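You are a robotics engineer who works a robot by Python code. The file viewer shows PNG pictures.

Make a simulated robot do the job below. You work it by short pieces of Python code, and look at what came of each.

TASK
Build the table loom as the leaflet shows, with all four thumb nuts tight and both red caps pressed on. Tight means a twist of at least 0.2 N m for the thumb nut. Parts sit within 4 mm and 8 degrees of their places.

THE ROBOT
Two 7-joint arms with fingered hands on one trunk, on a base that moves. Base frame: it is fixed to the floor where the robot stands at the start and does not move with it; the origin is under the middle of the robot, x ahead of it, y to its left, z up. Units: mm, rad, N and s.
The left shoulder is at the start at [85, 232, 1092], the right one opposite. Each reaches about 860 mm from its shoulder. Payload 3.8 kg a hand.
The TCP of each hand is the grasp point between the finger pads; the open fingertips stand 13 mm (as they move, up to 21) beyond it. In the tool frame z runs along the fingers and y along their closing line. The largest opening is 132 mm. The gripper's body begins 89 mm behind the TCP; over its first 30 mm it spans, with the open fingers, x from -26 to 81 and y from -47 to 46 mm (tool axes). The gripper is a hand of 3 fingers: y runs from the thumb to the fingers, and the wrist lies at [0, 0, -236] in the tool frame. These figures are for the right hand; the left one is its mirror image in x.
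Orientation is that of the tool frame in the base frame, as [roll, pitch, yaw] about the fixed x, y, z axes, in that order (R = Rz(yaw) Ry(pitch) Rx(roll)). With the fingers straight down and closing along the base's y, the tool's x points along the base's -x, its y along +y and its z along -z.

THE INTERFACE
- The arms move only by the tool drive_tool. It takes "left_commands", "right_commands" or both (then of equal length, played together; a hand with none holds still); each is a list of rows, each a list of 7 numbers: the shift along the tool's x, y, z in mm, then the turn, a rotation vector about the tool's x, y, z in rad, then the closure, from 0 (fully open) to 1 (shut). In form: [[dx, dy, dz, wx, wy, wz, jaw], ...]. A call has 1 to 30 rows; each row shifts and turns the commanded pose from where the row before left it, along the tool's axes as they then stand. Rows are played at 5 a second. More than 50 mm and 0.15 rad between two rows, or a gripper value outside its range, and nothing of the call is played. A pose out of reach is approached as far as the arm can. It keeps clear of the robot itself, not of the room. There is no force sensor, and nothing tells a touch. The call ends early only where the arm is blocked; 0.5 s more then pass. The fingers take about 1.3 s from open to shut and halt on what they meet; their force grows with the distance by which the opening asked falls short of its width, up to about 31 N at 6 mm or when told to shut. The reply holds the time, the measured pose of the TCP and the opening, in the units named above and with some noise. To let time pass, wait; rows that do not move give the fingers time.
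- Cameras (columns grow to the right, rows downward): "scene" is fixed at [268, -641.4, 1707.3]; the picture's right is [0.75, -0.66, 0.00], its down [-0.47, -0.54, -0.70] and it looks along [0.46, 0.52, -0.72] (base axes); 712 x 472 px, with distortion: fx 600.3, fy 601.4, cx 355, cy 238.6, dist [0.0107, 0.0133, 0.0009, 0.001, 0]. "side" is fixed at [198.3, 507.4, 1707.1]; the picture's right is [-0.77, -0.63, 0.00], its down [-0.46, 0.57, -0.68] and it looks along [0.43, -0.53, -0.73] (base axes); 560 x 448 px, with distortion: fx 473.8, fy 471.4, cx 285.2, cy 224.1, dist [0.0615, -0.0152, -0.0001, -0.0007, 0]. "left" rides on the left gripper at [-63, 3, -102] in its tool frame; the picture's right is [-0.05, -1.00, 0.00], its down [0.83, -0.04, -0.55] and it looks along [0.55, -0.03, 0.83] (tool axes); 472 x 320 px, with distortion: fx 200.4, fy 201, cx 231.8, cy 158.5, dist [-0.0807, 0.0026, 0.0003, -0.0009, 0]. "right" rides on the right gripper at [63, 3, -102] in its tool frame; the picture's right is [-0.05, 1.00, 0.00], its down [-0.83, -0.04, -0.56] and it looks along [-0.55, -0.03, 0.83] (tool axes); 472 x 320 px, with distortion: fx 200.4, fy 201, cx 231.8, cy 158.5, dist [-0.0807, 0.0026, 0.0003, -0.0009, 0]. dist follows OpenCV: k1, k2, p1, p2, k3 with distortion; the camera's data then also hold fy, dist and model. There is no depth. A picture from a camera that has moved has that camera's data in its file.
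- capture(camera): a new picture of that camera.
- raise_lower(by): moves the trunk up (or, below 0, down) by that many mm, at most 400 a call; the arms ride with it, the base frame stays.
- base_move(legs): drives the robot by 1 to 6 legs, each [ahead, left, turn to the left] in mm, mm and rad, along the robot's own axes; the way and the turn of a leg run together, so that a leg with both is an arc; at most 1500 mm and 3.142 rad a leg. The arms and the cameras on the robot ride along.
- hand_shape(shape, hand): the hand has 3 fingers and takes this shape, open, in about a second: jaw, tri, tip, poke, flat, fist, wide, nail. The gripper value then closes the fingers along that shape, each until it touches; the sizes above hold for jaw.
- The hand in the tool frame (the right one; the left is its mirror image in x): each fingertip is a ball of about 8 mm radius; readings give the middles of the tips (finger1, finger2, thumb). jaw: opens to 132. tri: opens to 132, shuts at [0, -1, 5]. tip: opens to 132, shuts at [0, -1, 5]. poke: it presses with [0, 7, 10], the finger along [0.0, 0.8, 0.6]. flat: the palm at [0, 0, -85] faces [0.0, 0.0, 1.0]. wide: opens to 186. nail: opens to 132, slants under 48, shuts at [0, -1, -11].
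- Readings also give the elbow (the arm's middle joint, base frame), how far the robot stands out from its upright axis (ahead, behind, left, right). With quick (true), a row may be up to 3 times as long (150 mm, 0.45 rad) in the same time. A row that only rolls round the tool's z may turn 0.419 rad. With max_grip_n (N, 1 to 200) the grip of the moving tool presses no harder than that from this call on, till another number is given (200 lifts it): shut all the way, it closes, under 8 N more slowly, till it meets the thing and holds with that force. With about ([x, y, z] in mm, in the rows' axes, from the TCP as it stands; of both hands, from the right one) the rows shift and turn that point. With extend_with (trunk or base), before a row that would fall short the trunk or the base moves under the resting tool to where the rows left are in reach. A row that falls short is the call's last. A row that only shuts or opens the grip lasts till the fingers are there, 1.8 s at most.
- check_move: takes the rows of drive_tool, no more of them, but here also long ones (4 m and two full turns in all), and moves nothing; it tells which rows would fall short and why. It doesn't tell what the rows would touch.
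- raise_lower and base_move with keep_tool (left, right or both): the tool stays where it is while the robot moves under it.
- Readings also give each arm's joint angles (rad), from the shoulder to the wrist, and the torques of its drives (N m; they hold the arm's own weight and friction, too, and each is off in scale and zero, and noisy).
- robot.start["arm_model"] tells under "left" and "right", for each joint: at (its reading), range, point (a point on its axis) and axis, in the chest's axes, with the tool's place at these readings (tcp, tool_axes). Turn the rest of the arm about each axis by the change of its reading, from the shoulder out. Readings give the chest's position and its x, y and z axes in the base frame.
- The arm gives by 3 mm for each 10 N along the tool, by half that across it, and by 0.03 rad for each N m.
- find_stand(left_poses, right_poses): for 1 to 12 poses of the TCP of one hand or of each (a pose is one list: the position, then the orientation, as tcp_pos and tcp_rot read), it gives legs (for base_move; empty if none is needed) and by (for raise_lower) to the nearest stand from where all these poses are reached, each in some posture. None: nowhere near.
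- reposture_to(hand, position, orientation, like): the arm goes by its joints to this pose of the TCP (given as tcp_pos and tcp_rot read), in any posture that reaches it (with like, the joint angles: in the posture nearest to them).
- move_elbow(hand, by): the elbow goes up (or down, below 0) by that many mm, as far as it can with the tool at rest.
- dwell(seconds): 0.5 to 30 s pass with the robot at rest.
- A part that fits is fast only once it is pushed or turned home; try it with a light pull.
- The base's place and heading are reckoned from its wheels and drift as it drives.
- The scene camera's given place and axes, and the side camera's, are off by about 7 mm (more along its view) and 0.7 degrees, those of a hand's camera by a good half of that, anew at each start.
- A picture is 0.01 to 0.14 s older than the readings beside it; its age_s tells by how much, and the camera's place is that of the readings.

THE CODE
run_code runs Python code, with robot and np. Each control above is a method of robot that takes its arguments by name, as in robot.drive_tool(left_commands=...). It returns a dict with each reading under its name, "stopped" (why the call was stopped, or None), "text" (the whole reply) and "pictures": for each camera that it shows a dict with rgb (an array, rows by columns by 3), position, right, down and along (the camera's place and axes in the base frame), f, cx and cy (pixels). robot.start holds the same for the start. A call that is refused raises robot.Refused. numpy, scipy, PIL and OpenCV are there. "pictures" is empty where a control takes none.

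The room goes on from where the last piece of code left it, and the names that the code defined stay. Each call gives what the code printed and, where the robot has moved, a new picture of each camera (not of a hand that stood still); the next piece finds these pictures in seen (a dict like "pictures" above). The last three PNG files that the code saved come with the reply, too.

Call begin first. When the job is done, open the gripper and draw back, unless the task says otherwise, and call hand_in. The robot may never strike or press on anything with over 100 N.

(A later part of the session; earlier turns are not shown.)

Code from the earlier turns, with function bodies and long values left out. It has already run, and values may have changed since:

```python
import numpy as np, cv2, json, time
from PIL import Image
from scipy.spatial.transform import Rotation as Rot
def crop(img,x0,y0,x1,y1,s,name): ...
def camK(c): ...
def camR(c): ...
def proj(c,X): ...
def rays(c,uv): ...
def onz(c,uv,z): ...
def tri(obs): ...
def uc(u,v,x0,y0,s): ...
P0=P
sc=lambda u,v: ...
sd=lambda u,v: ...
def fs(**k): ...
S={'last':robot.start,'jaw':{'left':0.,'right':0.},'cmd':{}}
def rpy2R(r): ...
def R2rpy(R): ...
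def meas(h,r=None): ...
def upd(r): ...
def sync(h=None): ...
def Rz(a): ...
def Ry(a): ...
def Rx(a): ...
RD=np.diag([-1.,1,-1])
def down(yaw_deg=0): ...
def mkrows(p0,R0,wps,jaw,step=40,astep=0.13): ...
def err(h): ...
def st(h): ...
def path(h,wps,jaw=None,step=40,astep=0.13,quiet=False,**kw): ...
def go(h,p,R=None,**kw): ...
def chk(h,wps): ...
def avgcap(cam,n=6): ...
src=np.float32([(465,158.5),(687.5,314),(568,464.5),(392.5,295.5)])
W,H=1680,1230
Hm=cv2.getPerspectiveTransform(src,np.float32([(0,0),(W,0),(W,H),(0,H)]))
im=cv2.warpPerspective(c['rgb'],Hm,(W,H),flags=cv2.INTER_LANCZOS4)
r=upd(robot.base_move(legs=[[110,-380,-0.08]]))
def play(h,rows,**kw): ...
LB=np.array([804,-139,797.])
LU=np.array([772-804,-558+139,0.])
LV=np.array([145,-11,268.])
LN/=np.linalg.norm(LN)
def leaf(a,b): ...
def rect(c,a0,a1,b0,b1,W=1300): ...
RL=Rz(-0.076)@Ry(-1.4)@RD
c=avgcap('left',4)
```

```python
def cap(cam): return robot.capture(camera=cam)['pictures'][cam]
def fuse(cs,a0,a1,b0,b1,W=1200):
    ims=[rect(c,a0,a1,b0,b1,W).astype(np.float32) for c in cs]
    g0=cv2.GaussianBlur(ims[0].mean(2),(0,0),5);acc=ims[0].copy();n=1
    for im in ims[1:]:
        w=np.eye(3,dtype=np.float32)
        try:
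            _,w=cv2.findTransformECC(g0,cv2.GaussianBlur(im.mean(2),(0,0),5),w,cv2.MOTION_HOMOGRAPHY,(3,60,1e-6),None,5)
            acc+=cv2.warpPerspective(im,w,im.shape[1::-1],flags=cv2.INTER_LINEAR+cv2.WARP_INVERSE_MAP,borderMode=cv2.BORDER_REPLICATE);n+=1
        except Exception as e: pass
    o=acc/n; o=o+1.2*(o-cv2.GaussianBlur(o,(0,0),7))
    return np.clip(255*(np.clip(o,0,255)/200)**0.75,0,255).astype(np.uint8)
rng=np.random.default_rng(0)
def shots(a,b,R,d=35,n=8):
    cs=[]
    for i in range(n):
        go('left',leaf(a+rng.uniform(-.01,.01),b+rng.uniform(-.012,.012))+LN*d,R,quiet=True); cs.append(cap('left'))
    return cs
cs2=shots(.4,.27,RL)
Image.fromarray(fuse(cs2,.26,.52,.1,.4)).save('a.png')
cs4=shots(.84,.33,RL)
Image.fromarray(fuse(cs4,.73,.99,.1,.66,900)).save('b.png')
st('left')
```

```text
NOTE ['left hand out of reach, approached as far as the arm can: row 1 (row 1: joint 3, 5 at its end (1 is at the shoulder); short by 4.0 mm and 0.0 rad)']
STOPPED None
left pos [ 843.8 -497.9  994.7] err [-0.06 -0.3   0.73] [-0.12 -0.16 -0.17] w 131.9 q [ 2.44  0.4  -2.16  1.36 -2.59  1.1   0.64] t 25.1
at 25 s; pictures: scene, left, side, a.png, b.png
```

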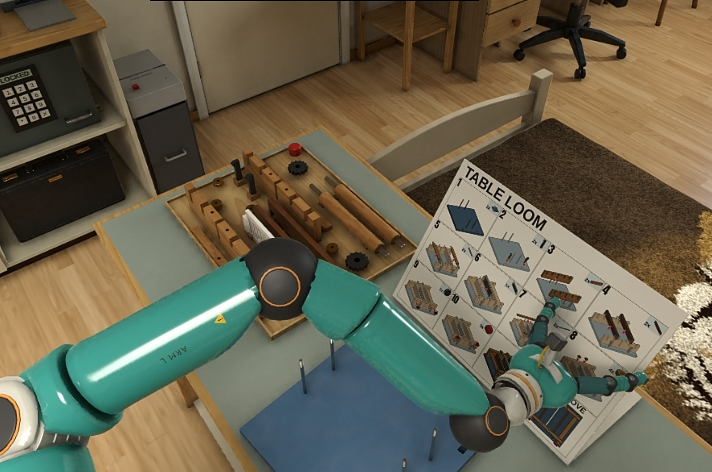

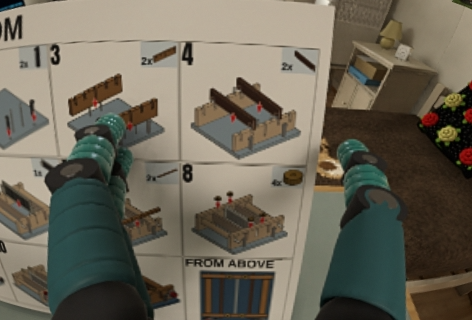

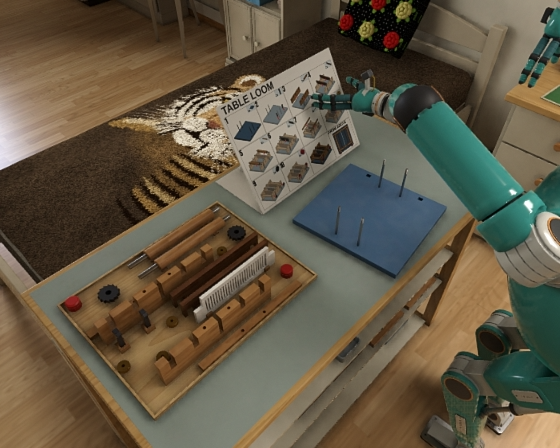

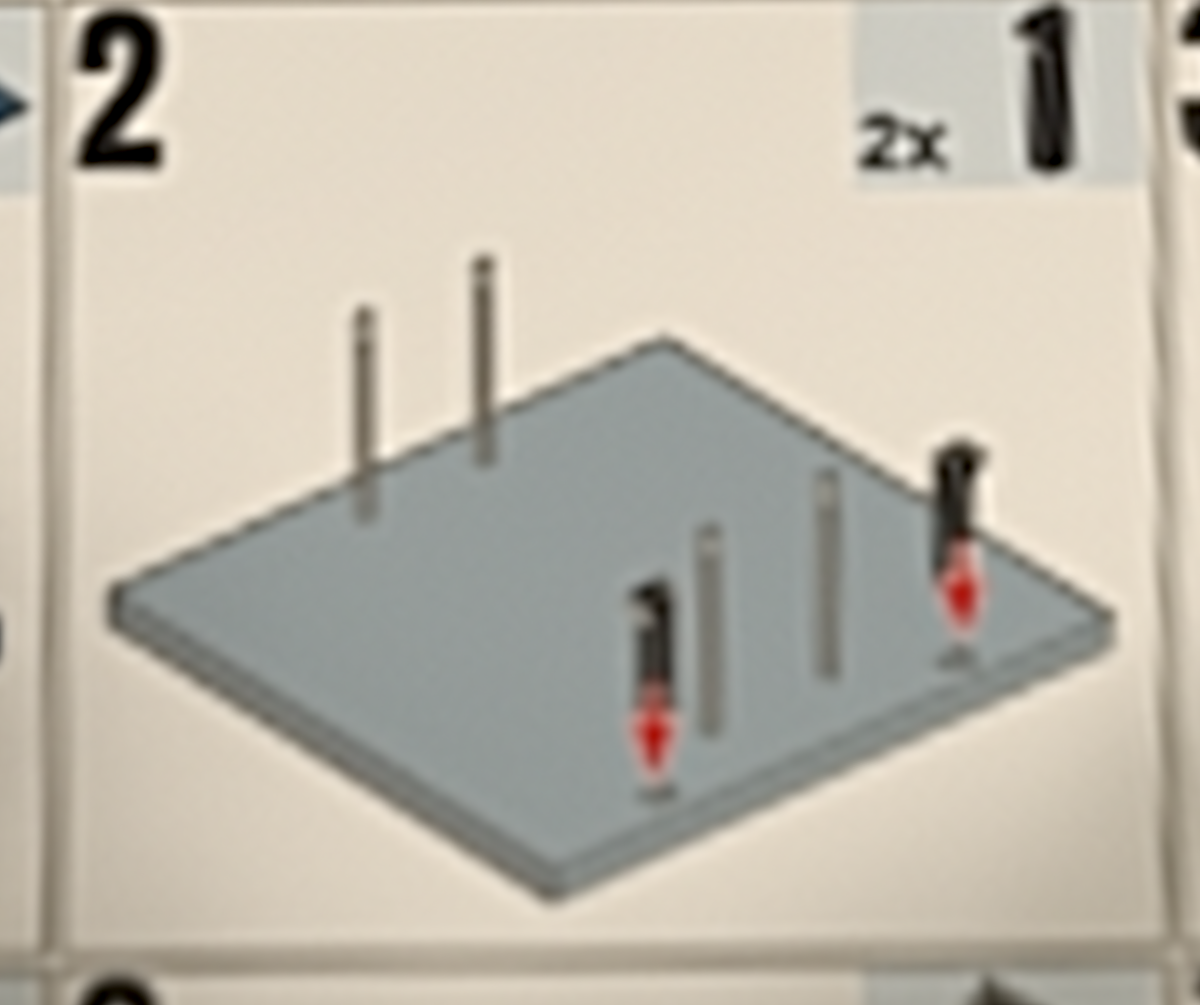

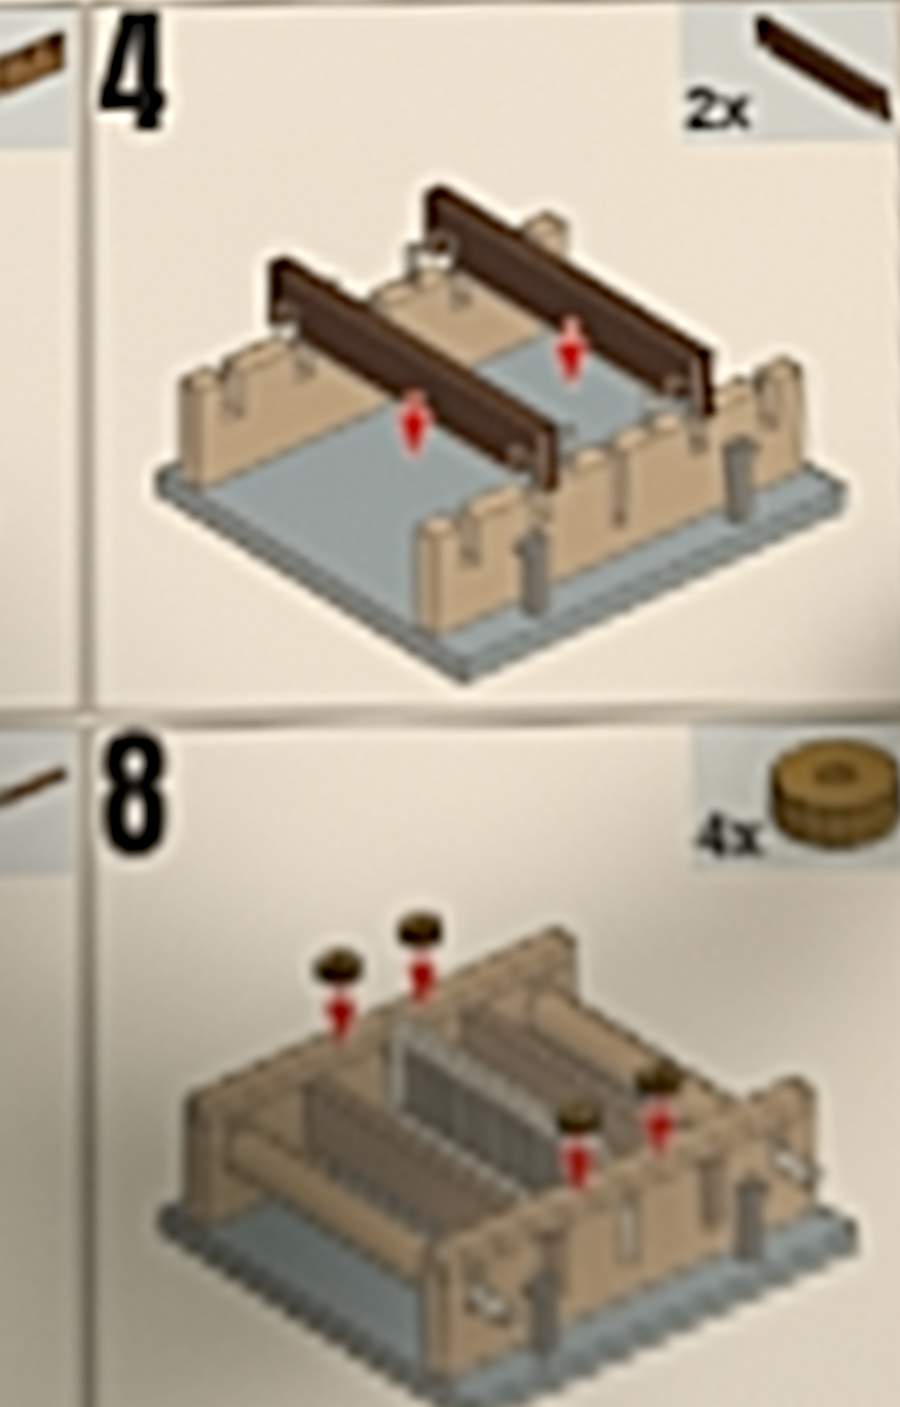

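```python
RL2=Rz(-0.076)@Ry(-1.15)@RD
go('left',leaf(.74,.5)+LN*70,RL2)
cs5=shots(.74,.72,RL2,d=40)
Image.fromarray(fuse(cs5,.5,.99,.68,.99,1500)).save('a.png')
go('left',leaf(.5,.65)+LN*70,RL2)
cs6=shots(.28,.70,RL2,d=40)
Image.fromarray(fuse(cs6,.02,.51,.4,.99,1400)).save('b.png')
go('left',leaf(.35,.5)+LN*130,RL2)
```

```text
left pos [ 793.1 -451.4  966.8] err [ 1.63 -1.53  2.42] [-0.36 -0.26 -0.11] w 131.9 q [ 2.54  0.57 -2.16  1.67 -2.4   1.05  0.58] t 26.0
left pos [ 777.1 -345.5  922.9] err [-0.3   2.16 -1.28] [-0.33 -0.21 -0.23] w 131.9 q [ 2.48  0.83 -2.25  1.95 -2.69  1.1   0.71] t 31.6
NOTE ['left hand out of reach, approached as far as the arm can: row 3 (row 3: joint 5 at its end (1 is at the shoulder); short by 10.0 mm and 0.0 rad)']
STOPPED None
NOTE ['left hand out of reach, approached as far as the arm can: row 1 (row 1: joint 5 at its end (1 is at the shoulder); short by 6.0 mm and 0.0 rad)']
STOPPED None
NOTE ['left hand out of reach, approached as far as the arm can: row 1 (row 1: joint 5 at its end (1 is at the shoulder); short by 5.0 mm and 0.017 rad)']
STOPPED None
left pos [ 749.9 -280.6  992. ] err [-1.47  1.85 -1.  ] [-0.06 -0.28  0.23] w 131.9 q [ 2.13  1.26 -1.63  2.17 -2.65  1.26  0.17] t 40.1
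at 40 s; pictures: scene, left, side, a.png, b.png
```

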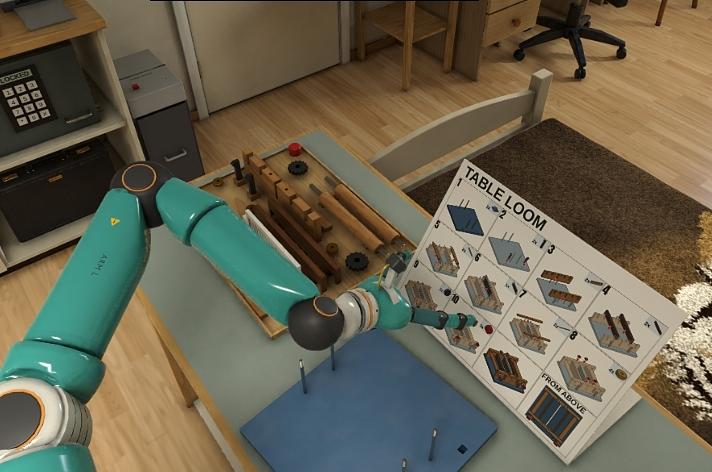

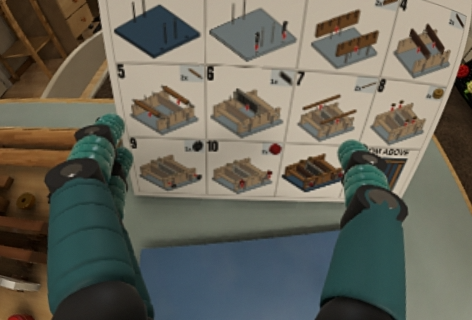

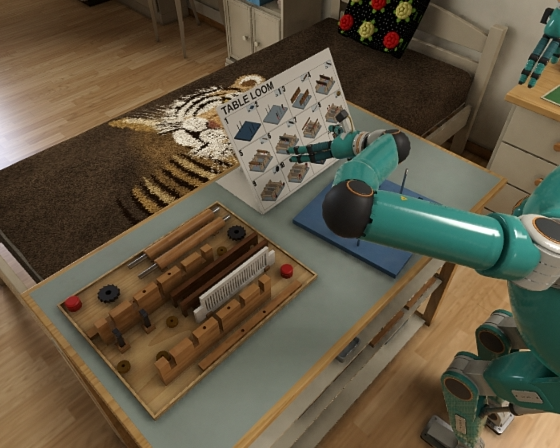

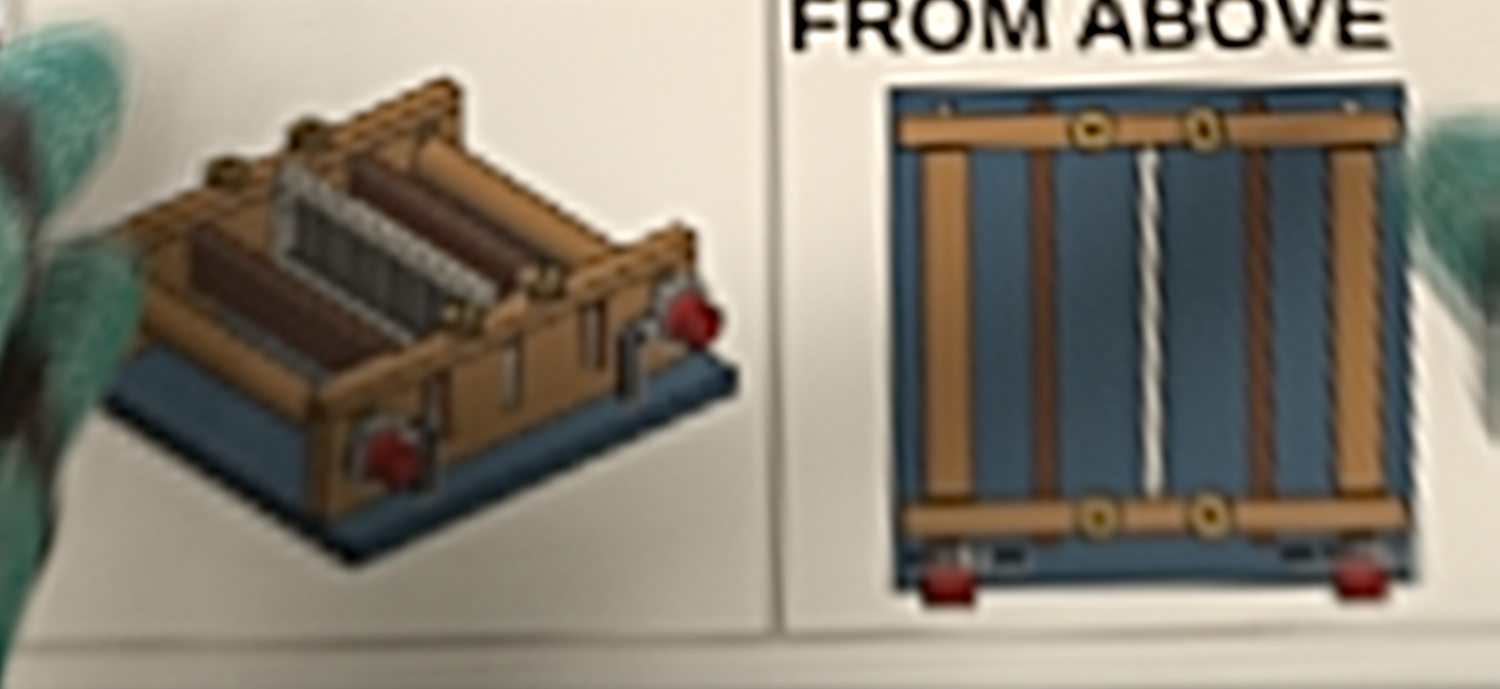

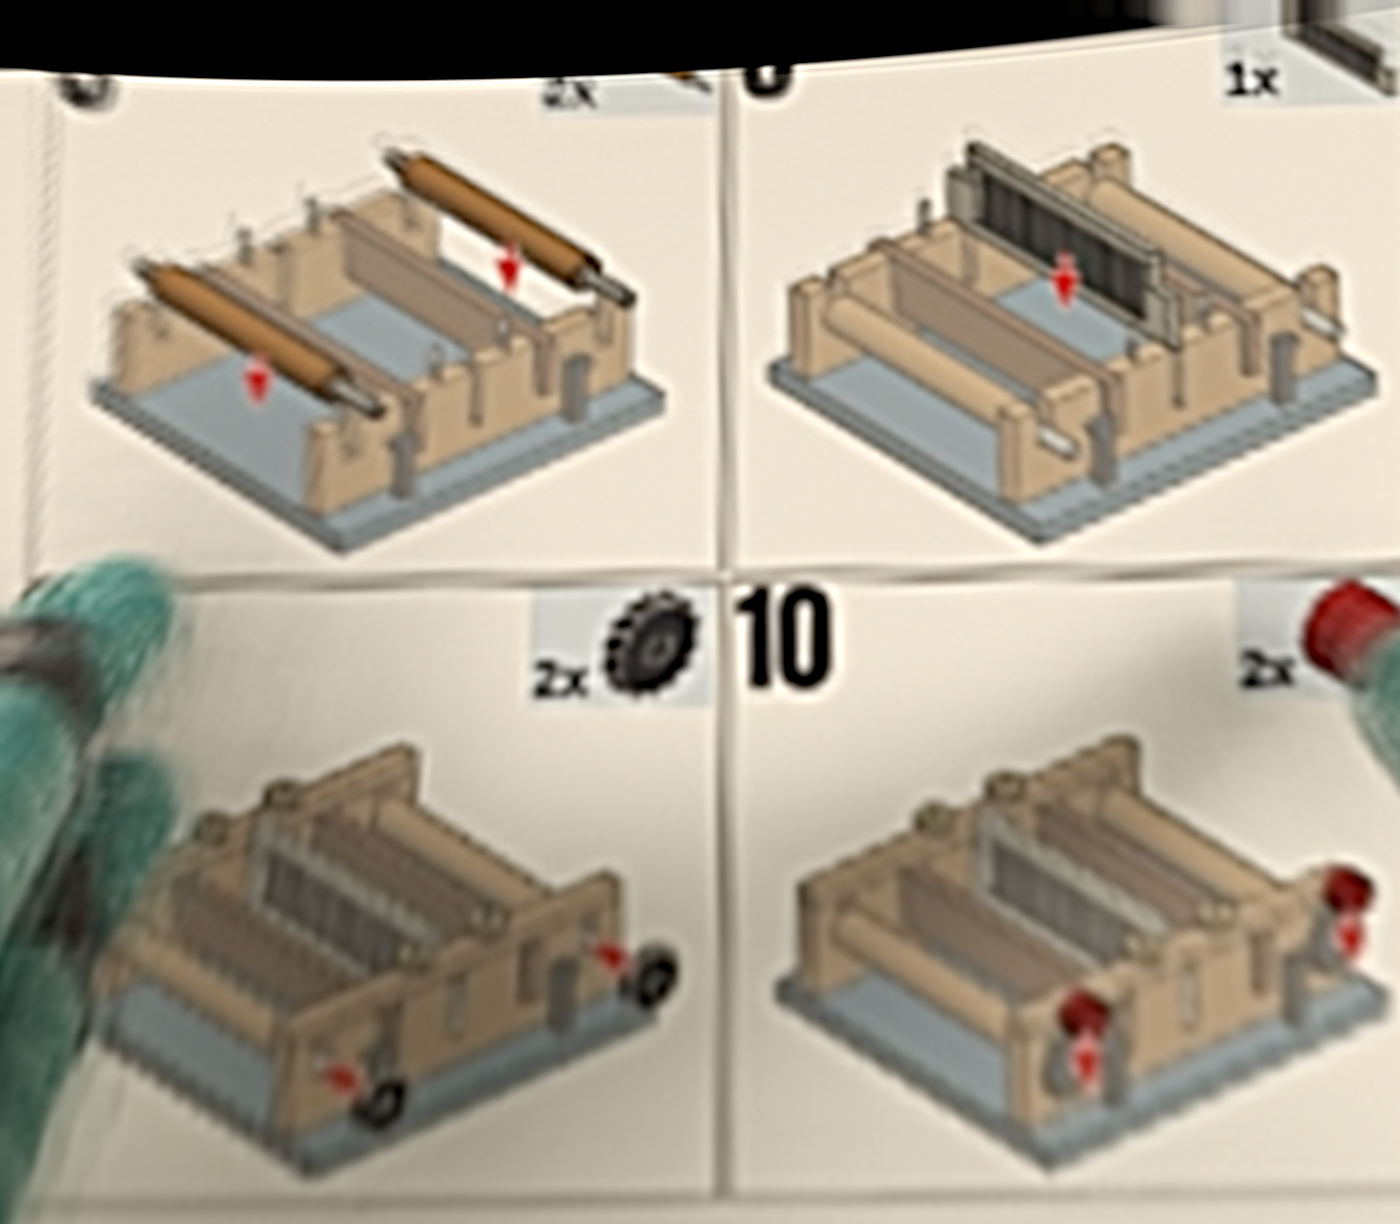

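```python
AM=robot.start['arm_model']
def fk(h,q,chest=None,full=False):
    m=AM[h]; r=S['last']
    cp,cR=chest if chest else (np.array(r['chest position']),np.array(r['chest axes']).T)
    R=np.eye(3);t=np.zeros(3);pts=[];axs=[]
    for i in range(7):
        a=np.array(m['axis'][i]);a=a/np.linalg.norm(a);p=np.array(m['point'][i])
        pts.append(cp+cR@(R@p+t));axs.append(cR@R@a)
        Ri=Rot.from_rotvec(a*(q[i]-m['at'][i])).as_matrix()
        t=R@(p-Ri@p)+t;R=R@Ri
    p=cp+cR@(R@np.array(m['tcp'])+t);Rt=cR@R@np.array(m['tool_axes']).T
    return (p,Rt,np.array(pts),np.array(axs)) if full else (p,Rt)
for h in ['left','right']:
    p,R=fk(h,S['last'][h+'_joint angles']);pm,Rm=meas(h);print(p-pm,np.degrees(Rot.from_matrix(R@Rm.T).as_rotvec()))
DB=[]  # pictures with tool pose
S['stand']=1
def snap(cam,tag='',n=1):
    c=dict(cap(cam)) if n==1 else avgcap(cam,n)
    c['cam']=cam;c['tag']=tag;c['stand']=S['stand'];c['id']=len(DB)
    if cam in('left','right'): c['tool']=meas(cam);c['q']=np.array(S['last'][cam+'_joint angles']);c['cmd']=S['cmd'][cam]
    DB.append(c);return c
def settle(h,n=2): return play(h,[[0,0,0,0,0,0,S['jaw'][h]]]*n)
for i in range(5):
    settle('left');c=snap('left','noise');p,R=meas('left');print(p,R2rpy(R)*1000,R.T@(c['position']-p),c['position'],c['along']*1000)
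```

```text
[ 0.87 -0.5   0.84] [ 0.05 -0.01 -0.04]
[1.   0.91 1.61] [-0.04 -0.1  -0.05]
[ 749.9 -280.7  991.6] [-3140.  1155.  3071.] [ -61.      3.62 -101.75] [ 681.9 -272.1 1088.5] [ 533.   -68.6 -843.3]
[ 749.9 -280.7  991.5] [-3141.  1155.  3071.] [ -60.96    3.71 -101.84] [ 681.8 -272.1 1088.4] [ 532.8  -68.6 -843.4]
[ 749.9 -280.8  991.5] [-3141.  1155.  3071.] [ -60.96    3.81 -101.85] [ 681.8 -272.1 1088.4] [ 532.8  -68.6 -843.4]
[ 749.9 -280.7  991.5] [-3141.  1155.  3071.] [ -60.96    3.71 -101.84] [ 681.8 -272.1 1088.4] [ 532.9  -68.6 -843.4]
[ 749.9 -280.7  991.5] [-3141.  1155.  3071.] [ -60.96    3.71 -101.84] [ 681.8 -272.1 1088.4] [ 532.9  -68.6 -843.3]
at 43 s; pictures: scene, side
```

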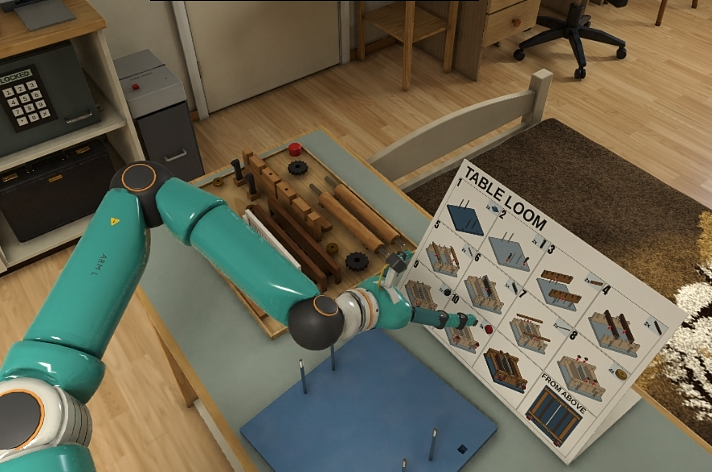

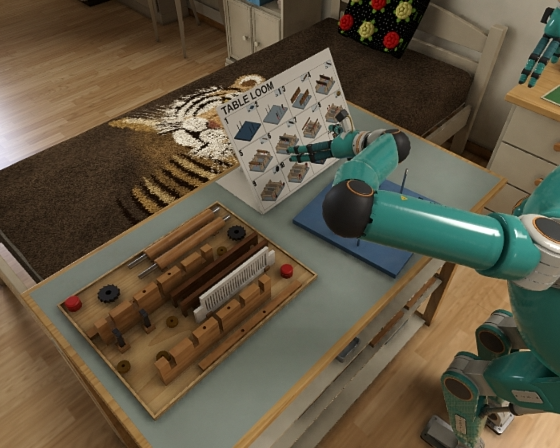

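```python
base=Rz(-0.076)
for (p,yaw,pit,rol) in [([740,-300,1030],0,-1.2,0),([740,-330,1040],0,-1.2,.6),([730,-330,1040],0,-1.2,1.2),([730,-330,1040],-.3,-1.1,1.9),([740,-330,1040],0,-1.1,0),([740,-330,1040],0,-1.2,-.6),([740,-330,1040],0,-1.2,-1.2),([720,-330,1020],-.2,-1.1,-1.8),
   ([740,-270,1030],-.5,-1.2,0),([700,-400,1030],.25,-1.3,0),([720,-330,1000],0,-1.5,0),([780,-330,1080],-.1,-.9,0),([660,-330,1080],-.2,-1.1,0.2)]:
    R=Rz(-0.076+yaw)@Ry(pit)@RD@Rz(rol)
    go('left',p,R,quiet=True);settle('left');c=snap('left','cal')
    pm,Rm=c['tool'];pf,Rf=fk('left',c['q'])
    print(pm,'cam in tool',Rm.T@(c['position']-pm),'camw',c['position']-pm-Rm@np.array([-63,3,-102]),'fk',pf-pm,np.degrees(Rot.from_matrix(Rm.T@camR(c).T).as_rotvec()),'e',pm-c['cmd'][0])
def sheet(cs,name,cols=4,s=1):
    ims=[c['rgb'] if isinstance(c,dict) else c for c in cs]
    h,w=ims[0].shape[:2]
    while len(ims)%cols: ims.append(np.zeros_like(ims[0]))
    o=np.vstack([np.hstack(ims[i:i+cols]) for i in range(0,len(ims),cols)])
    if s!=1:o=cv2.resize(o,None,fx=s,fy=s,interpolation=cv2.INTER_CUBIC)
    Image.fromarray(o).save(name)
sheet([c for c in DB if c['tag']=='cal'],'a.png')
```

```text
[ 738.8 -298.3 1029. ] cam in tool [ -61.81    2.29 -102.98] camw [-1.39 -0.61 -0.76] fk [ 0.41 -0.14  0.42] [-26.1   27.37 -89.94] e [-1.2  1.7 -1. ]
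[ 739.7 -331.5 1039. ] cam in tool [ -61.63    3.9  -103.24] camw [-1.27  1.61 -0.14] fk [0.47 1.07 0.65] [-25.9   27.35 -89.89] e [-0.3 -1.5 -1. ]
[ 728.  -328.6 1037.8] cam in tool [ -62.57    3.05 -101.94] camw [ 0.05  0.41 -0.12] fk [ 1.37 -1.28  2.11] [-25.72  27.38 -89.91] e [-2.   1.4 -2.2]
[ 730.  -329.6 1040.5] cam in tool [ -62.63    2.   -101.54] camw [ 0.28  0.61 -0.94] fk [ 0.17  0.54 -0.81] [-25.99  27.24 -89.96] e [0.  0.4 0.5]
[ 738.4 -327.8 1039.3] cam in tool [ -61.82    1.81 -100.87] camw [ 0.4  -1.22 -1.57] fk [ 0.33 -1.42 -0.45] [-25.84  27.27 -90.02] e [-1.6  2.2 -0.7]
[ 739.9 -329.5 1039.1] cam in tool [ -62.27    3.33 -102.6 ] camw [-0.86 -0.08 -0.52] fk [ 0.05 -0.44  1.05] [-25.84  27.28 -89.93] e [-0.1  0.5 -0.9]
[ 738.4 -328.2 1039.6] cam in tool [ -62.16    4.   -100.76] camw [ 0.68 -0.47 -1.6 ] fk [ 2.08 -0.49 -0.65] [-25.79  27.24 -89.99] e [-1.6  1.8 -0.4]
[ 719.5 -330.3 1019.7] cam in tool [ -63.65    4.26 -102.27] camw [-0.74  0.57 -1.11] fk [-0.41  0.58  0.16] [-26.12  27.27 -90.14] e [-0.5 -0.3 -0.3]
[ 739.8 -269.7 1028.7] cam in tool [ -62.75    2.49 -101.54] camw [ 0.01 -0.61 -0.4 ] fk [1.15 0.63 1.04] [-25.97  27.25 -90.03] e [-0.2  0.3 -1.3]
[ 700.4 -399.5 1028.3] cam in tool [ -63.99    3.32 -102.5 ] camw [-0.28  0.28  1.09] fk [ 0.91 -0.4   1.19] [-25.93  27.26 -90.1 ] e [ 0.4  0.5 -1.7]
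[ 717.8 -327.8 1000.7] cam in tool [ -60.7     1.94 -102.37] camw [-0.6  -1.01 -2.27] fk [ 0.67 -2.29  0.1 ] [-25.83  27.15 -90.03] e [-2.2  2.2  0.7]
[ 779.  -330.7 1080.7] cam in tool [ -61.31    3.88 -101.79] camw [-0.72  1.03 -1.45] fk [-0.74  0.67 -0.63] [-25.88  27.13 -89.97] e [-1.  -0.7  0.7]
[ 657.3 -332.  1077.8] cam in tool [ -60.96    4.19 -101.88] camw [-0.24  1.7  -1.62] fk [ 0.19  0.76 -1.19] [-25.84  27.24 -90.12] e [-2.7 -2.  -2.2]
at 72 s; pictures: scene, left, side, a.png
```

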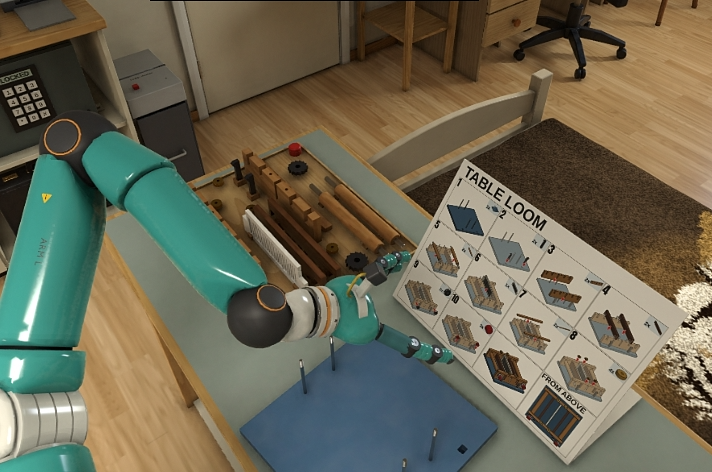

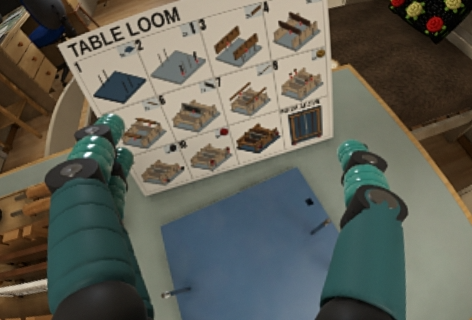

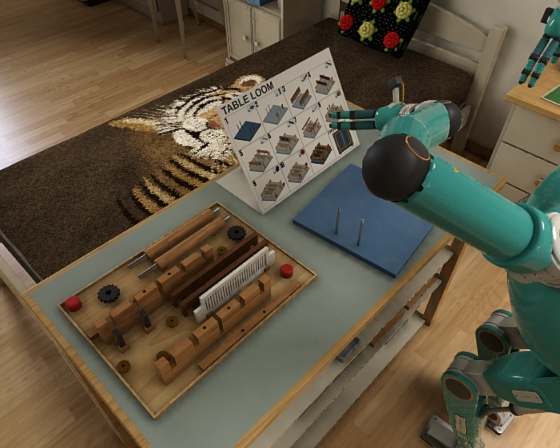

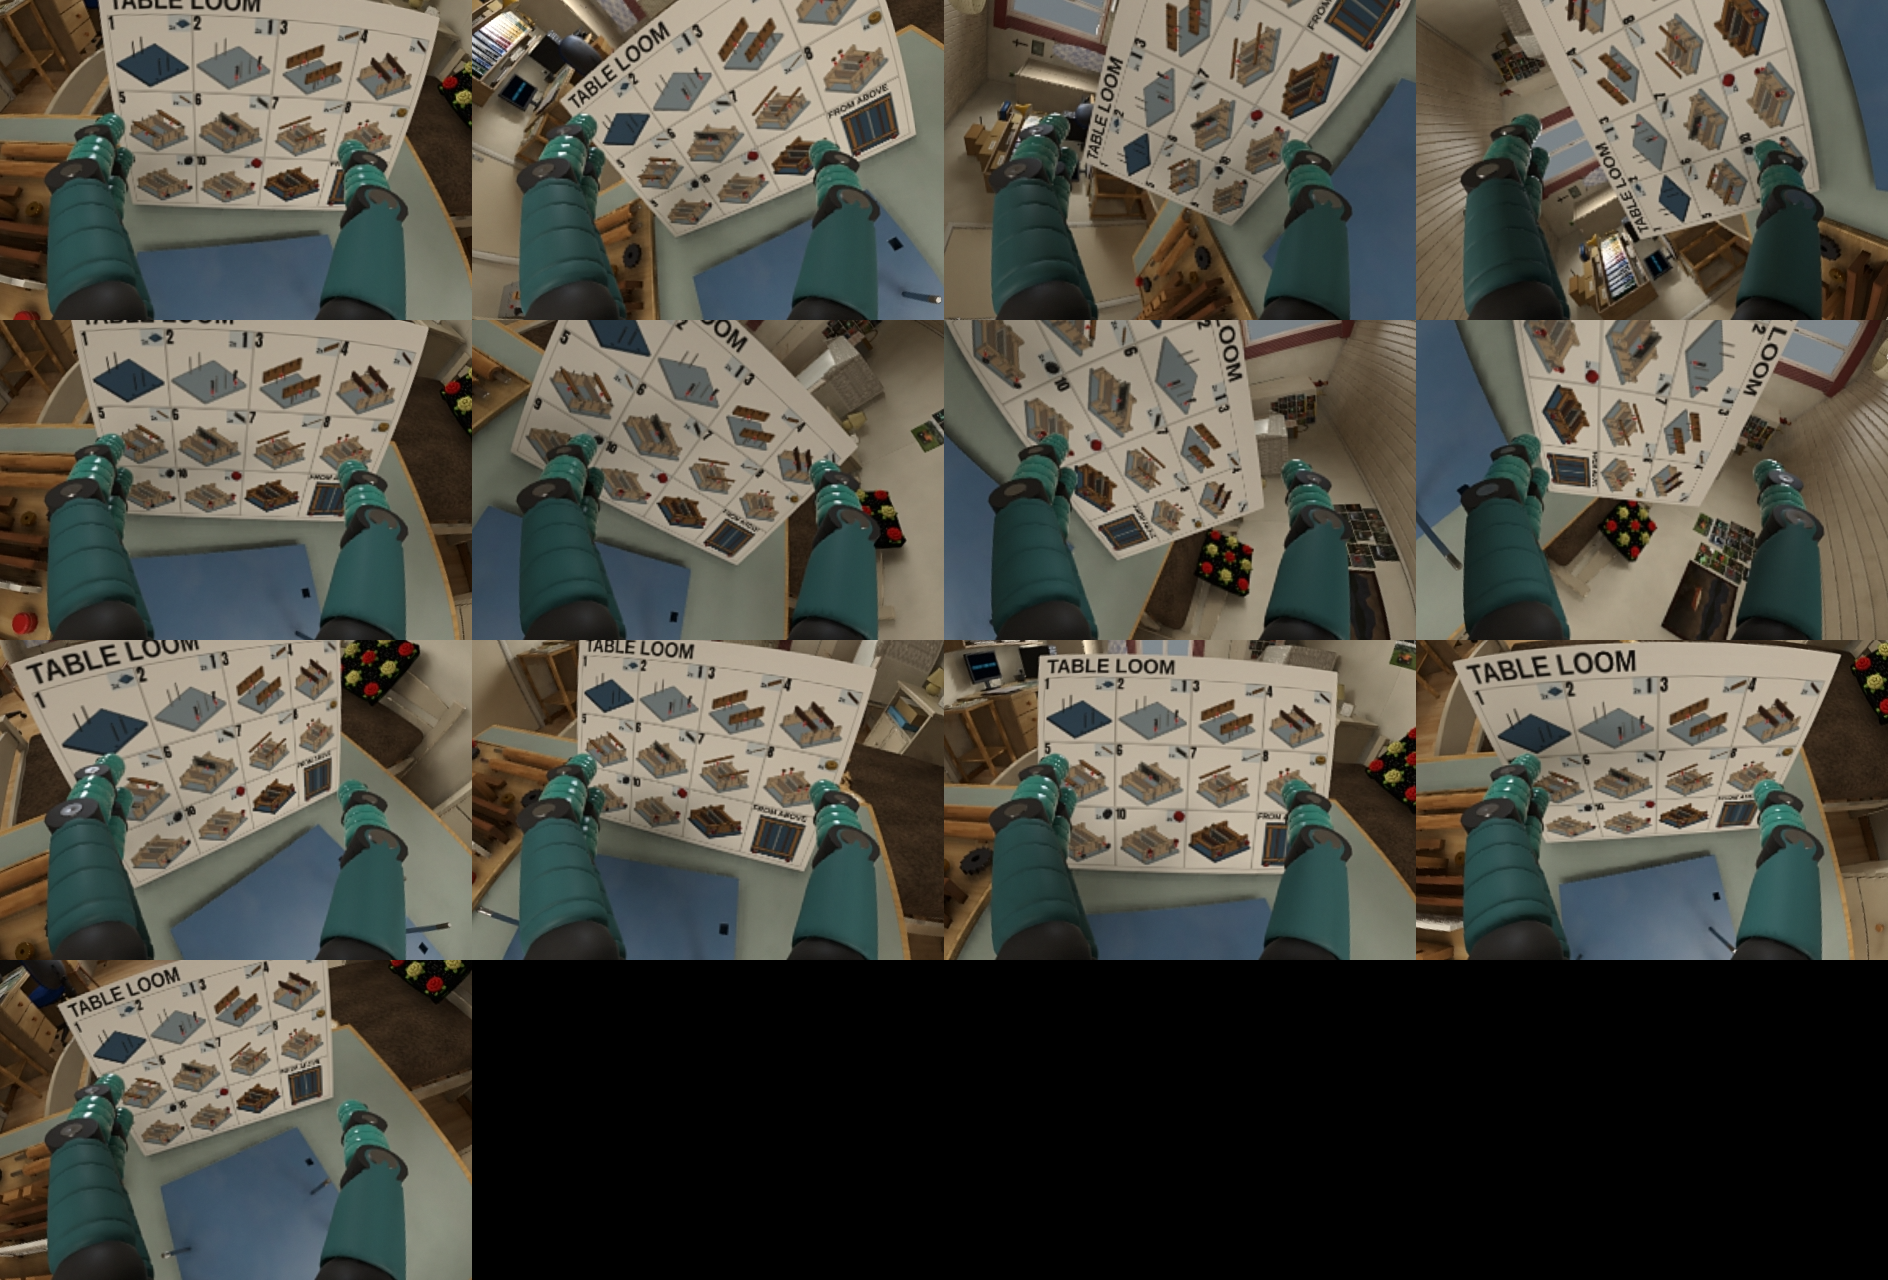

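```python
from scipy.optimize import least_squares
def fingermask(cs):
    m=[]
    for c in cs:
        x=c['rgb'].astype(int); m.append((x[...,1]>x[...,0]+12)&(x[...,2]>x[...,0]+8)&(x[...,1]>x[...,2]-6)|(x.sum(2)<130))
    m=(np.mean(m,0)>0.75).astype(np.uint8)
    m=cv2.morphologyEx(m,cv2.MORPH_CLOSE,np.ones((21,21),np.uint8))
    return cv2.dilate(m,np.ones((9,9),np.uint8))
cal=[c for c in DB if c['tag']=='cal']
FM={'left':fingermask(cal)}
GW,GH=840,610
A_,B_=np.meshgrid(np.arange(GW)/GW,np.arange(GH)/GH)
GX=LB+A_.reshape(-1,1)*LU+(1-B_.reshape(-1,1))*LV
def lrect(c):
    Y=(GX-c['position'])@camR(c).T
    uv=proj(c,GX).reshape(GH,GW,2).astype(np.float32)
    g=cv2.remap(c['rgb'].mean(2).astype(np.float32),uv[...,0],uv[...,1],cv2.INTER_CUBIC)
    ok=np.ones(c['rgb'].shape[:2],np.uint8)
    if c['cam'] in FM: ok=1-FM[c['cam']]
    ok=cv2.remap(ok,uv[...,0],uv[...,1],cv2.INTER_NEAREST,borderValue=0)
    ok[(np.hypot(Y[:,0],Y[:,1])/Y[:,2]>1.7).reshape(GH,GW)]=0
    return g,ok
def subpix(r):
    _,mx,_,(x,y)=cv2.minMaxLoc(r)
    if x<1 or y<1 or x>=r.shape[1]-1 or y>=r.shape[0]-1: return None
    dx=.5*(r[y,x-1]-r[y,x+1])/(r[y,x-1]-2*r[y,x]+r[y,x+1]);dy=.5*(r[y-1,x]-r[y+1,x])/(r[y-1,x]-2*r[y,x]+r[y+1,x])
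    return x+dx,y+dy,mx
gref,okref=lrect(cal[-1]); gref=cv2.GaussianBlur(gref,(0,0),1.5)
fp=cv2.goodFeaturesToTrack(gref,130,0.02,30,blockSize=21)[:,0].astype(int)
hw=22
fp=np.array([p for p in fp if hw+20<p[0]<GW-hw-20 and hw+20<p[1]<GH-hw-20 and okref[p[1]-hw:p[1]+hw+1,p[0]-hw:p[0]+hw+1].all()]);print(len(fp))
def lmatch(c,sr=18,thr=.85):
    g,ok=lrect(c);g=cv2.GaussianBlur(g,(0,0),1.5);out=[]
    for j,(x,y) in enumerate(fp):
        if y-hw-sr<0 or x-hw-sr<0 or not ok[y-hw-8:y+hw+9,x-hw-8:x+hw+9].all(): continue
        r=cv2.matchTemplate(g[y-hw-sr:y+hw+sr+1,x-hw-sr:x+hw+sr+1],gref[y-hw:y+hw+1,x-hw:x+hw+1],cv2.TM_CCOEFF_NORMED)
        s=subpix(r)
        if s and s[2]>thr:
            out.append((j,*proj(c,leaf((x+s[0]-sr)/GW,(y+s[1]-sr)/GH))[0]))
    return np.array(out)
for c in cal: c['m']=lmatch(c)
print([len(c['m']) for c in cal])
def pj(c,Rc,pc,X):
    Y=(X-pc)@Rc.T;x=Y[:,0]/Y[:,2];y=Y[:,1]/Y[:,2];r2=x*x+y*y;k1,k2,p1,p2,k3=c['dist']
    d=1+k1*r2+k2*r2*r2
    return np.c_[c['f']*(x*d+2*p1*x*y+p2*(r2+2*x*x))+c['cx'],c['fy']*(y*d+p1*(r2+2*y*y)+2*p2*x*y)+c['cy']]
X0=np.array([leaf(x/GW,y/GH) for x,y in fp])
def rv(v): return Rot.from_rotvec(v).as_matrix()
# nominal camera in tool
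RcT=Rot.from_matrix([c['tool'][1].T@camR(c).T for c in cal]).mean().as_matrix();print(RcT.T)
def src_pose(c,src):
    if src=='cam': return c['position'],camR(c).T
    p,R={'tool':c['tool'],'cmd':c['cmd'],'fk':fk('left',c['q'])}[src]
    return p+R@np.array([-63,3,-102]),R@RcT
for src in ['cam','tool','cmd','fk']:
    sp=[src_pose(c,src) for c in cal]
    def f(x):
        X=X0+x[6:].reshape(-1,3);o=[]
        for c,(p,R) in zip(cal,sp):
            m=c['m'];o.append((pj(c,(R@rv(x[3:6]*.01)).T,p+R@x[:3],X[m[:,0].astype(int)])-m[:,1:]).ravel())
        return np.r_[np.concatenate(o),x[6:]*.002]
    s=least_squares(f,np.zeros(6+X0.size),loss='soft_l1',f_scale=.3,max_nfev=30)
    r=s.fun[:-X0.size];print(src,s.x[:6],np.sqrt(np.mean(r**2)),np.median(abs(r)))
    if src=='cam': XL=X0+s.x[6:].reshape(-1,3);he0=s.x[:6]
```

```text
95
[83, 81, 68, 69, 84, 80, 71, 65, 87, 87, 82, 86, 93]
[[-0.05 -1.    0.  ]
 [ 0.83 -0.04 -0.56]
 [ 0.55 -0.03  0.83]]
cam [-2.81 -0.25  1.25 -0.11  0.65 -0.61] 0.3717594082835904 0.24657345728664382
tool [-1.23  0.13 -0.14 -0.22 -0.16 -0.01] 0.5017653431512006 0.2536275000458659
cmd [-2.49 -4.18  4.19 -1.05 -0.22  1.79] 0.5543192602335303 0.34371032937190193
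fk [ 2.03  0.52  1.8   0.24 -1.49  1.  ] 1.0837888251586578 0.4835652185180379
at 72 s; pictures: none, as the robot has not moved
```

```python
def pnp(c,X,uv,p,R,w=0):
    f=lambda x:np.r_[(pj(c,(rv(x[3:]*.01)@R).T,p+x[:3],X)-uv).ravel(),w*x]
    s=least_squares(f,np.zeros(6),loss='soft_l1',f_scale=.2)
    return p+s.x[:3],rv(s.x[3:]*.01)@R,np.sqrt(np.mean(s.fun[:-6]**2))
n=len(cal);sp=[src_pose(c,'cam') for c in cal]
def f(x):
    X=X0+x[6*n:].reshape(-1,3);o=[]
    for i,(c,(p,R)) in enumerate(zip(cal,sp)):
        m=c['m'];d=x[6*i:6*i+6];o.append((pj(c,(rv(d[3:]*.01)@R).T,p+d[:3],X[m[:,0].astype(int)])-m[:,1:]).ravel())
    return np.r_[np.concatenate(o),x[:6*n]*.01,x[6*n:]*.002]
s=least_squares(f,np.zeros(6*n+X0.size),loss='soft_l1',f_scale=.2,max_nfev=25)
print(np.sqrt(np.mean(s.fun[:-6*n-X0.size]**2)))
XL=X0+s.x[6*n:].reshape(-1,3)
vis=[(p+s.x[6*i:6*i+3],rv(s.x[6*i+3:6*i+6]*.01)@R) for i,(p,R) in enumerate(sp)]
ctr=np.array([750,-330,1000.])
for src in ['cam','tool','cmd','fk']:
    sq=[src_pose(c,src) for c in cal]
    def g(x):
        o=[]
        for (pv,Rv),(p,R) in zip(vis,sq):
            pv=ctr+(1+x[12]*.01)*rv(x[9:12]*.01)@(pv-ctr)+x[6:9];Rv=rv(x[9:12]*.01)@Rv
            o.append(np.r_[p+R@x[:3]-pv,Rot.from_matrix(R@rv(x[3:6]*.01)@Rv.T).as_rotvec()*400])
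        return np.array(o).ravel()
    t=least_squares(g,np.zeros(13));r=t.fun.reshape(-1,6)*[1,1,1,2.5,2.5,2.5]
    print(src,t.x,'\n rms mm/mrad',r.std(0))
    if src in('cam','tool'):print(r)
```

```text
0.10045348565743152
cam [-0.95  0.22 -0.71 -0.25 -0.41  0.66 -1.4   0.97  1.06  0.39  0.17 -0.21 -0.62] 
 rms mm/mrad [0.67 0.47 0.6  0.96 1.67 1.45]
[[-0.71 -0.44  0.24  0.68  1.18 -0.4 ]
 [-0.65 -0.62  0.28  1.51  0.49  1.26]
 [-1.14  0.34 -0.62 -0.45  1.46 -2.37]
 [ 0.64 -0.9   0.4   1.69 -1.58  2.98]
 [ 0.72 -0.04 -0.61 -0.56 -0.93  0.41]
 [ 0.72 -0.26 -0.57  0.05 -0.76 -0.77]
 [ 1.09  0.58 -0.54 -1.13 -1.   -0.09]
 [ 0.19 -0.15  0.95  0.14  4.06  1.39]
 [ 0.42 -0.23 -0.29 -0.54 -0.63  0.34]
 [-0.09  0.24  1.24 -1.5   0.54 -1.52]
 [-0.68  0.64 -0.55 -0.67  1.28 -0.92]
 [-0.05  0.61  0.28  0.5  -1.69 -1.16]
 [-0.46  0.24 -0.22  1.17 -2.41  2.  ]]
tool [-0.95  1.22 -2.82 -0.23 -0.58  0.89 -2.04  1.2   1.97  0.67  0.1  -0.3   0.31] 
 rms mm/mrad [0.57 0.96 0.8  1.26 1.62 1.59]
[[ 0.12  0.01  0.03 -0.71 -1.91 -0.86]
 [ 0.13 -1.96 -0.43  0.22 -0.83  2.06]
 [-1.53  0.19 -1.16 -0.76 -1.41 -0.71]
 [ 0.24 -1.02  0.89  0.59 -0.42  2.41]
 [-0.16  1.34  0.11  0.04 -0.03  0.43]
 [ 1.02 -0.22 -1.08 -0.61  0.73  0.33]
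 [-0.14  0.84  0.09 -1.56  1.04 -0.92]
 [ 0.61 -0.84  1.51  2.26  1.17  2.85]
 [-0.01  0.6  -1.04 -1.46 -2.05 -0.78]
 [ 0.09  0.34 -0.59 -0.1   1.62 -2.51]
 [-0.47  1.59  0.72 -0.45  3.66 -0.69]
 [-0.04  0.07  0.7  -1.07  0.26 -2.01]
 [ 0.14 -0.93  0.25  2.82 -2.1   0.87]]
cmd [-1.03 -0.22  1.35 -0.19 -0.24  0.44  1.11 -0.19  1.81 -0.11  0.51 -0.55 -0.97] 
 rms mm/mrad [0.68 0.6  0.71 2.44 2.65 1.88]
fk [-0.1   0.3  -0.16 -0.2  -0.4   0.84 -0.47  0.29  2.27  0.44 -0.03 -0.31 -0.36] 
 rms mm/mrad [0.73 0.51 1.99 1.01 2.48 1.37]
at 72 s; pictures: none, as the robot has not moved
```

```python
go('left',[600,-320,1020],down(0))
ids=[]
for p,y in [([560,-320,960],0),([580,-250,950],45),([580,-300,950],90),([600,-320,960],140),([580,-400,950],90),([560,-380,950],0),([580,-350,950],-50),([580,-400,950],-90),([580,-250,950],-90),([600,-320,960],-130)]:
    go('left',p,down(y));settle('left');c=snap('left','base');ids.append(c['id'])
print(ids);sheet([DB[i] for i in ids],'a.png')
```

```text
left pos [ 598.  -320.7 1020.4] err [-2.  -0.7  0.4] [ 0.09 -0.23  0.03] w 131.9 q [ 2.52  1.07 -1.67  1.7  -1.06  1.54 -0.39] t 74.0
left pos [ 557.4 -319.7  957.9] err [-2.6  0.3 -2.1] [-0.03 -0.34 -0.02] w 131.9 q [ 2.49  1.12 -1.72  1.95 -1.13  1.39 -0.24] t 74.8
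left pos [ 578.7 -248.5  948.6] err [-1.3  1.5 -1.4] [ 0.35 -0.3   0.41] w 131.9 q [ 2.49  1.29 -1.83  1.96 -1.16  1.37  0.38] t 77.1
left pos [ 580.8 -300.5  949.8] err [ 0.8 -0.5 -0.2] [ 0.52 -0.26  0.04] w 131.9 q [ 2.59  1.12 -1.93  1.89 -1.08  1.29  1.2 ] t 79.5
left pos [ 600.8 -321.3  958.2] err [ 0.8 -1.3 -1.8] [ 0.5  -0.34  0.41] w 131.9 q [ 2.66  1.01 -2.02  1.77 -0.99  1.25  2.  ] t 81.8
left pos [ 581.3 -400.2  948.5] err [ 1.3 -0.2 -1.5] [ 0.34 -0.72  0.16] w 131.9 q [ 2.56  0.84 -1.84  1.71 -1.04  1.29  1.32] t 84.2
left pos [ 559.3 -379.9  948.3] err [-0.7  0.1 -1.7] [ 0.38 -0.29  0.26] w 131.9 q [ 2.4   0.94 -1.61  1.83 -1.18  1.41 -0.13] t 87.8
left pos [ 580.9 -350.1  947.3] err [ 0.9 -0.1 -2.7] [ 0.33 -0.21  0.4 ] w 131.9 q [ 2.32  1.01 -1.54  1.82 -1.22  1.48 -1.07] t 90.2
left pos [ 581.4 -400.3  948. ] err [ 1.4 -0.3 -2. ] [ 0.17 -0.26  0.24] w 131.9 q [ 2.28  0.86 -1.46  1.71 -1.25  1.52 -1.72] t 92.3
left pos [ 580.4 -249.3  949.1] err [ 0.4  0.7 -0.9] [ 0.06 -0.32  0.24] w 131.9 q [ 2.19  1.3  -1.43  1.96 -1.26  1.55 -1.92] t 94.1
left pos [ 599.6 -319.4  960. ] err [-0.4  0.6 -0. ] [ 0.2  -0.12  0.19] w 131.9 q [ 2.21  1.07 -1.4   1.77 -1.27  1.59 -2.55] t 96.2
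[18, 19, 20, 21, 22, 23, 24, 25, 26, 27]
at 97 s; pictures: scene, left, side, a.png
```

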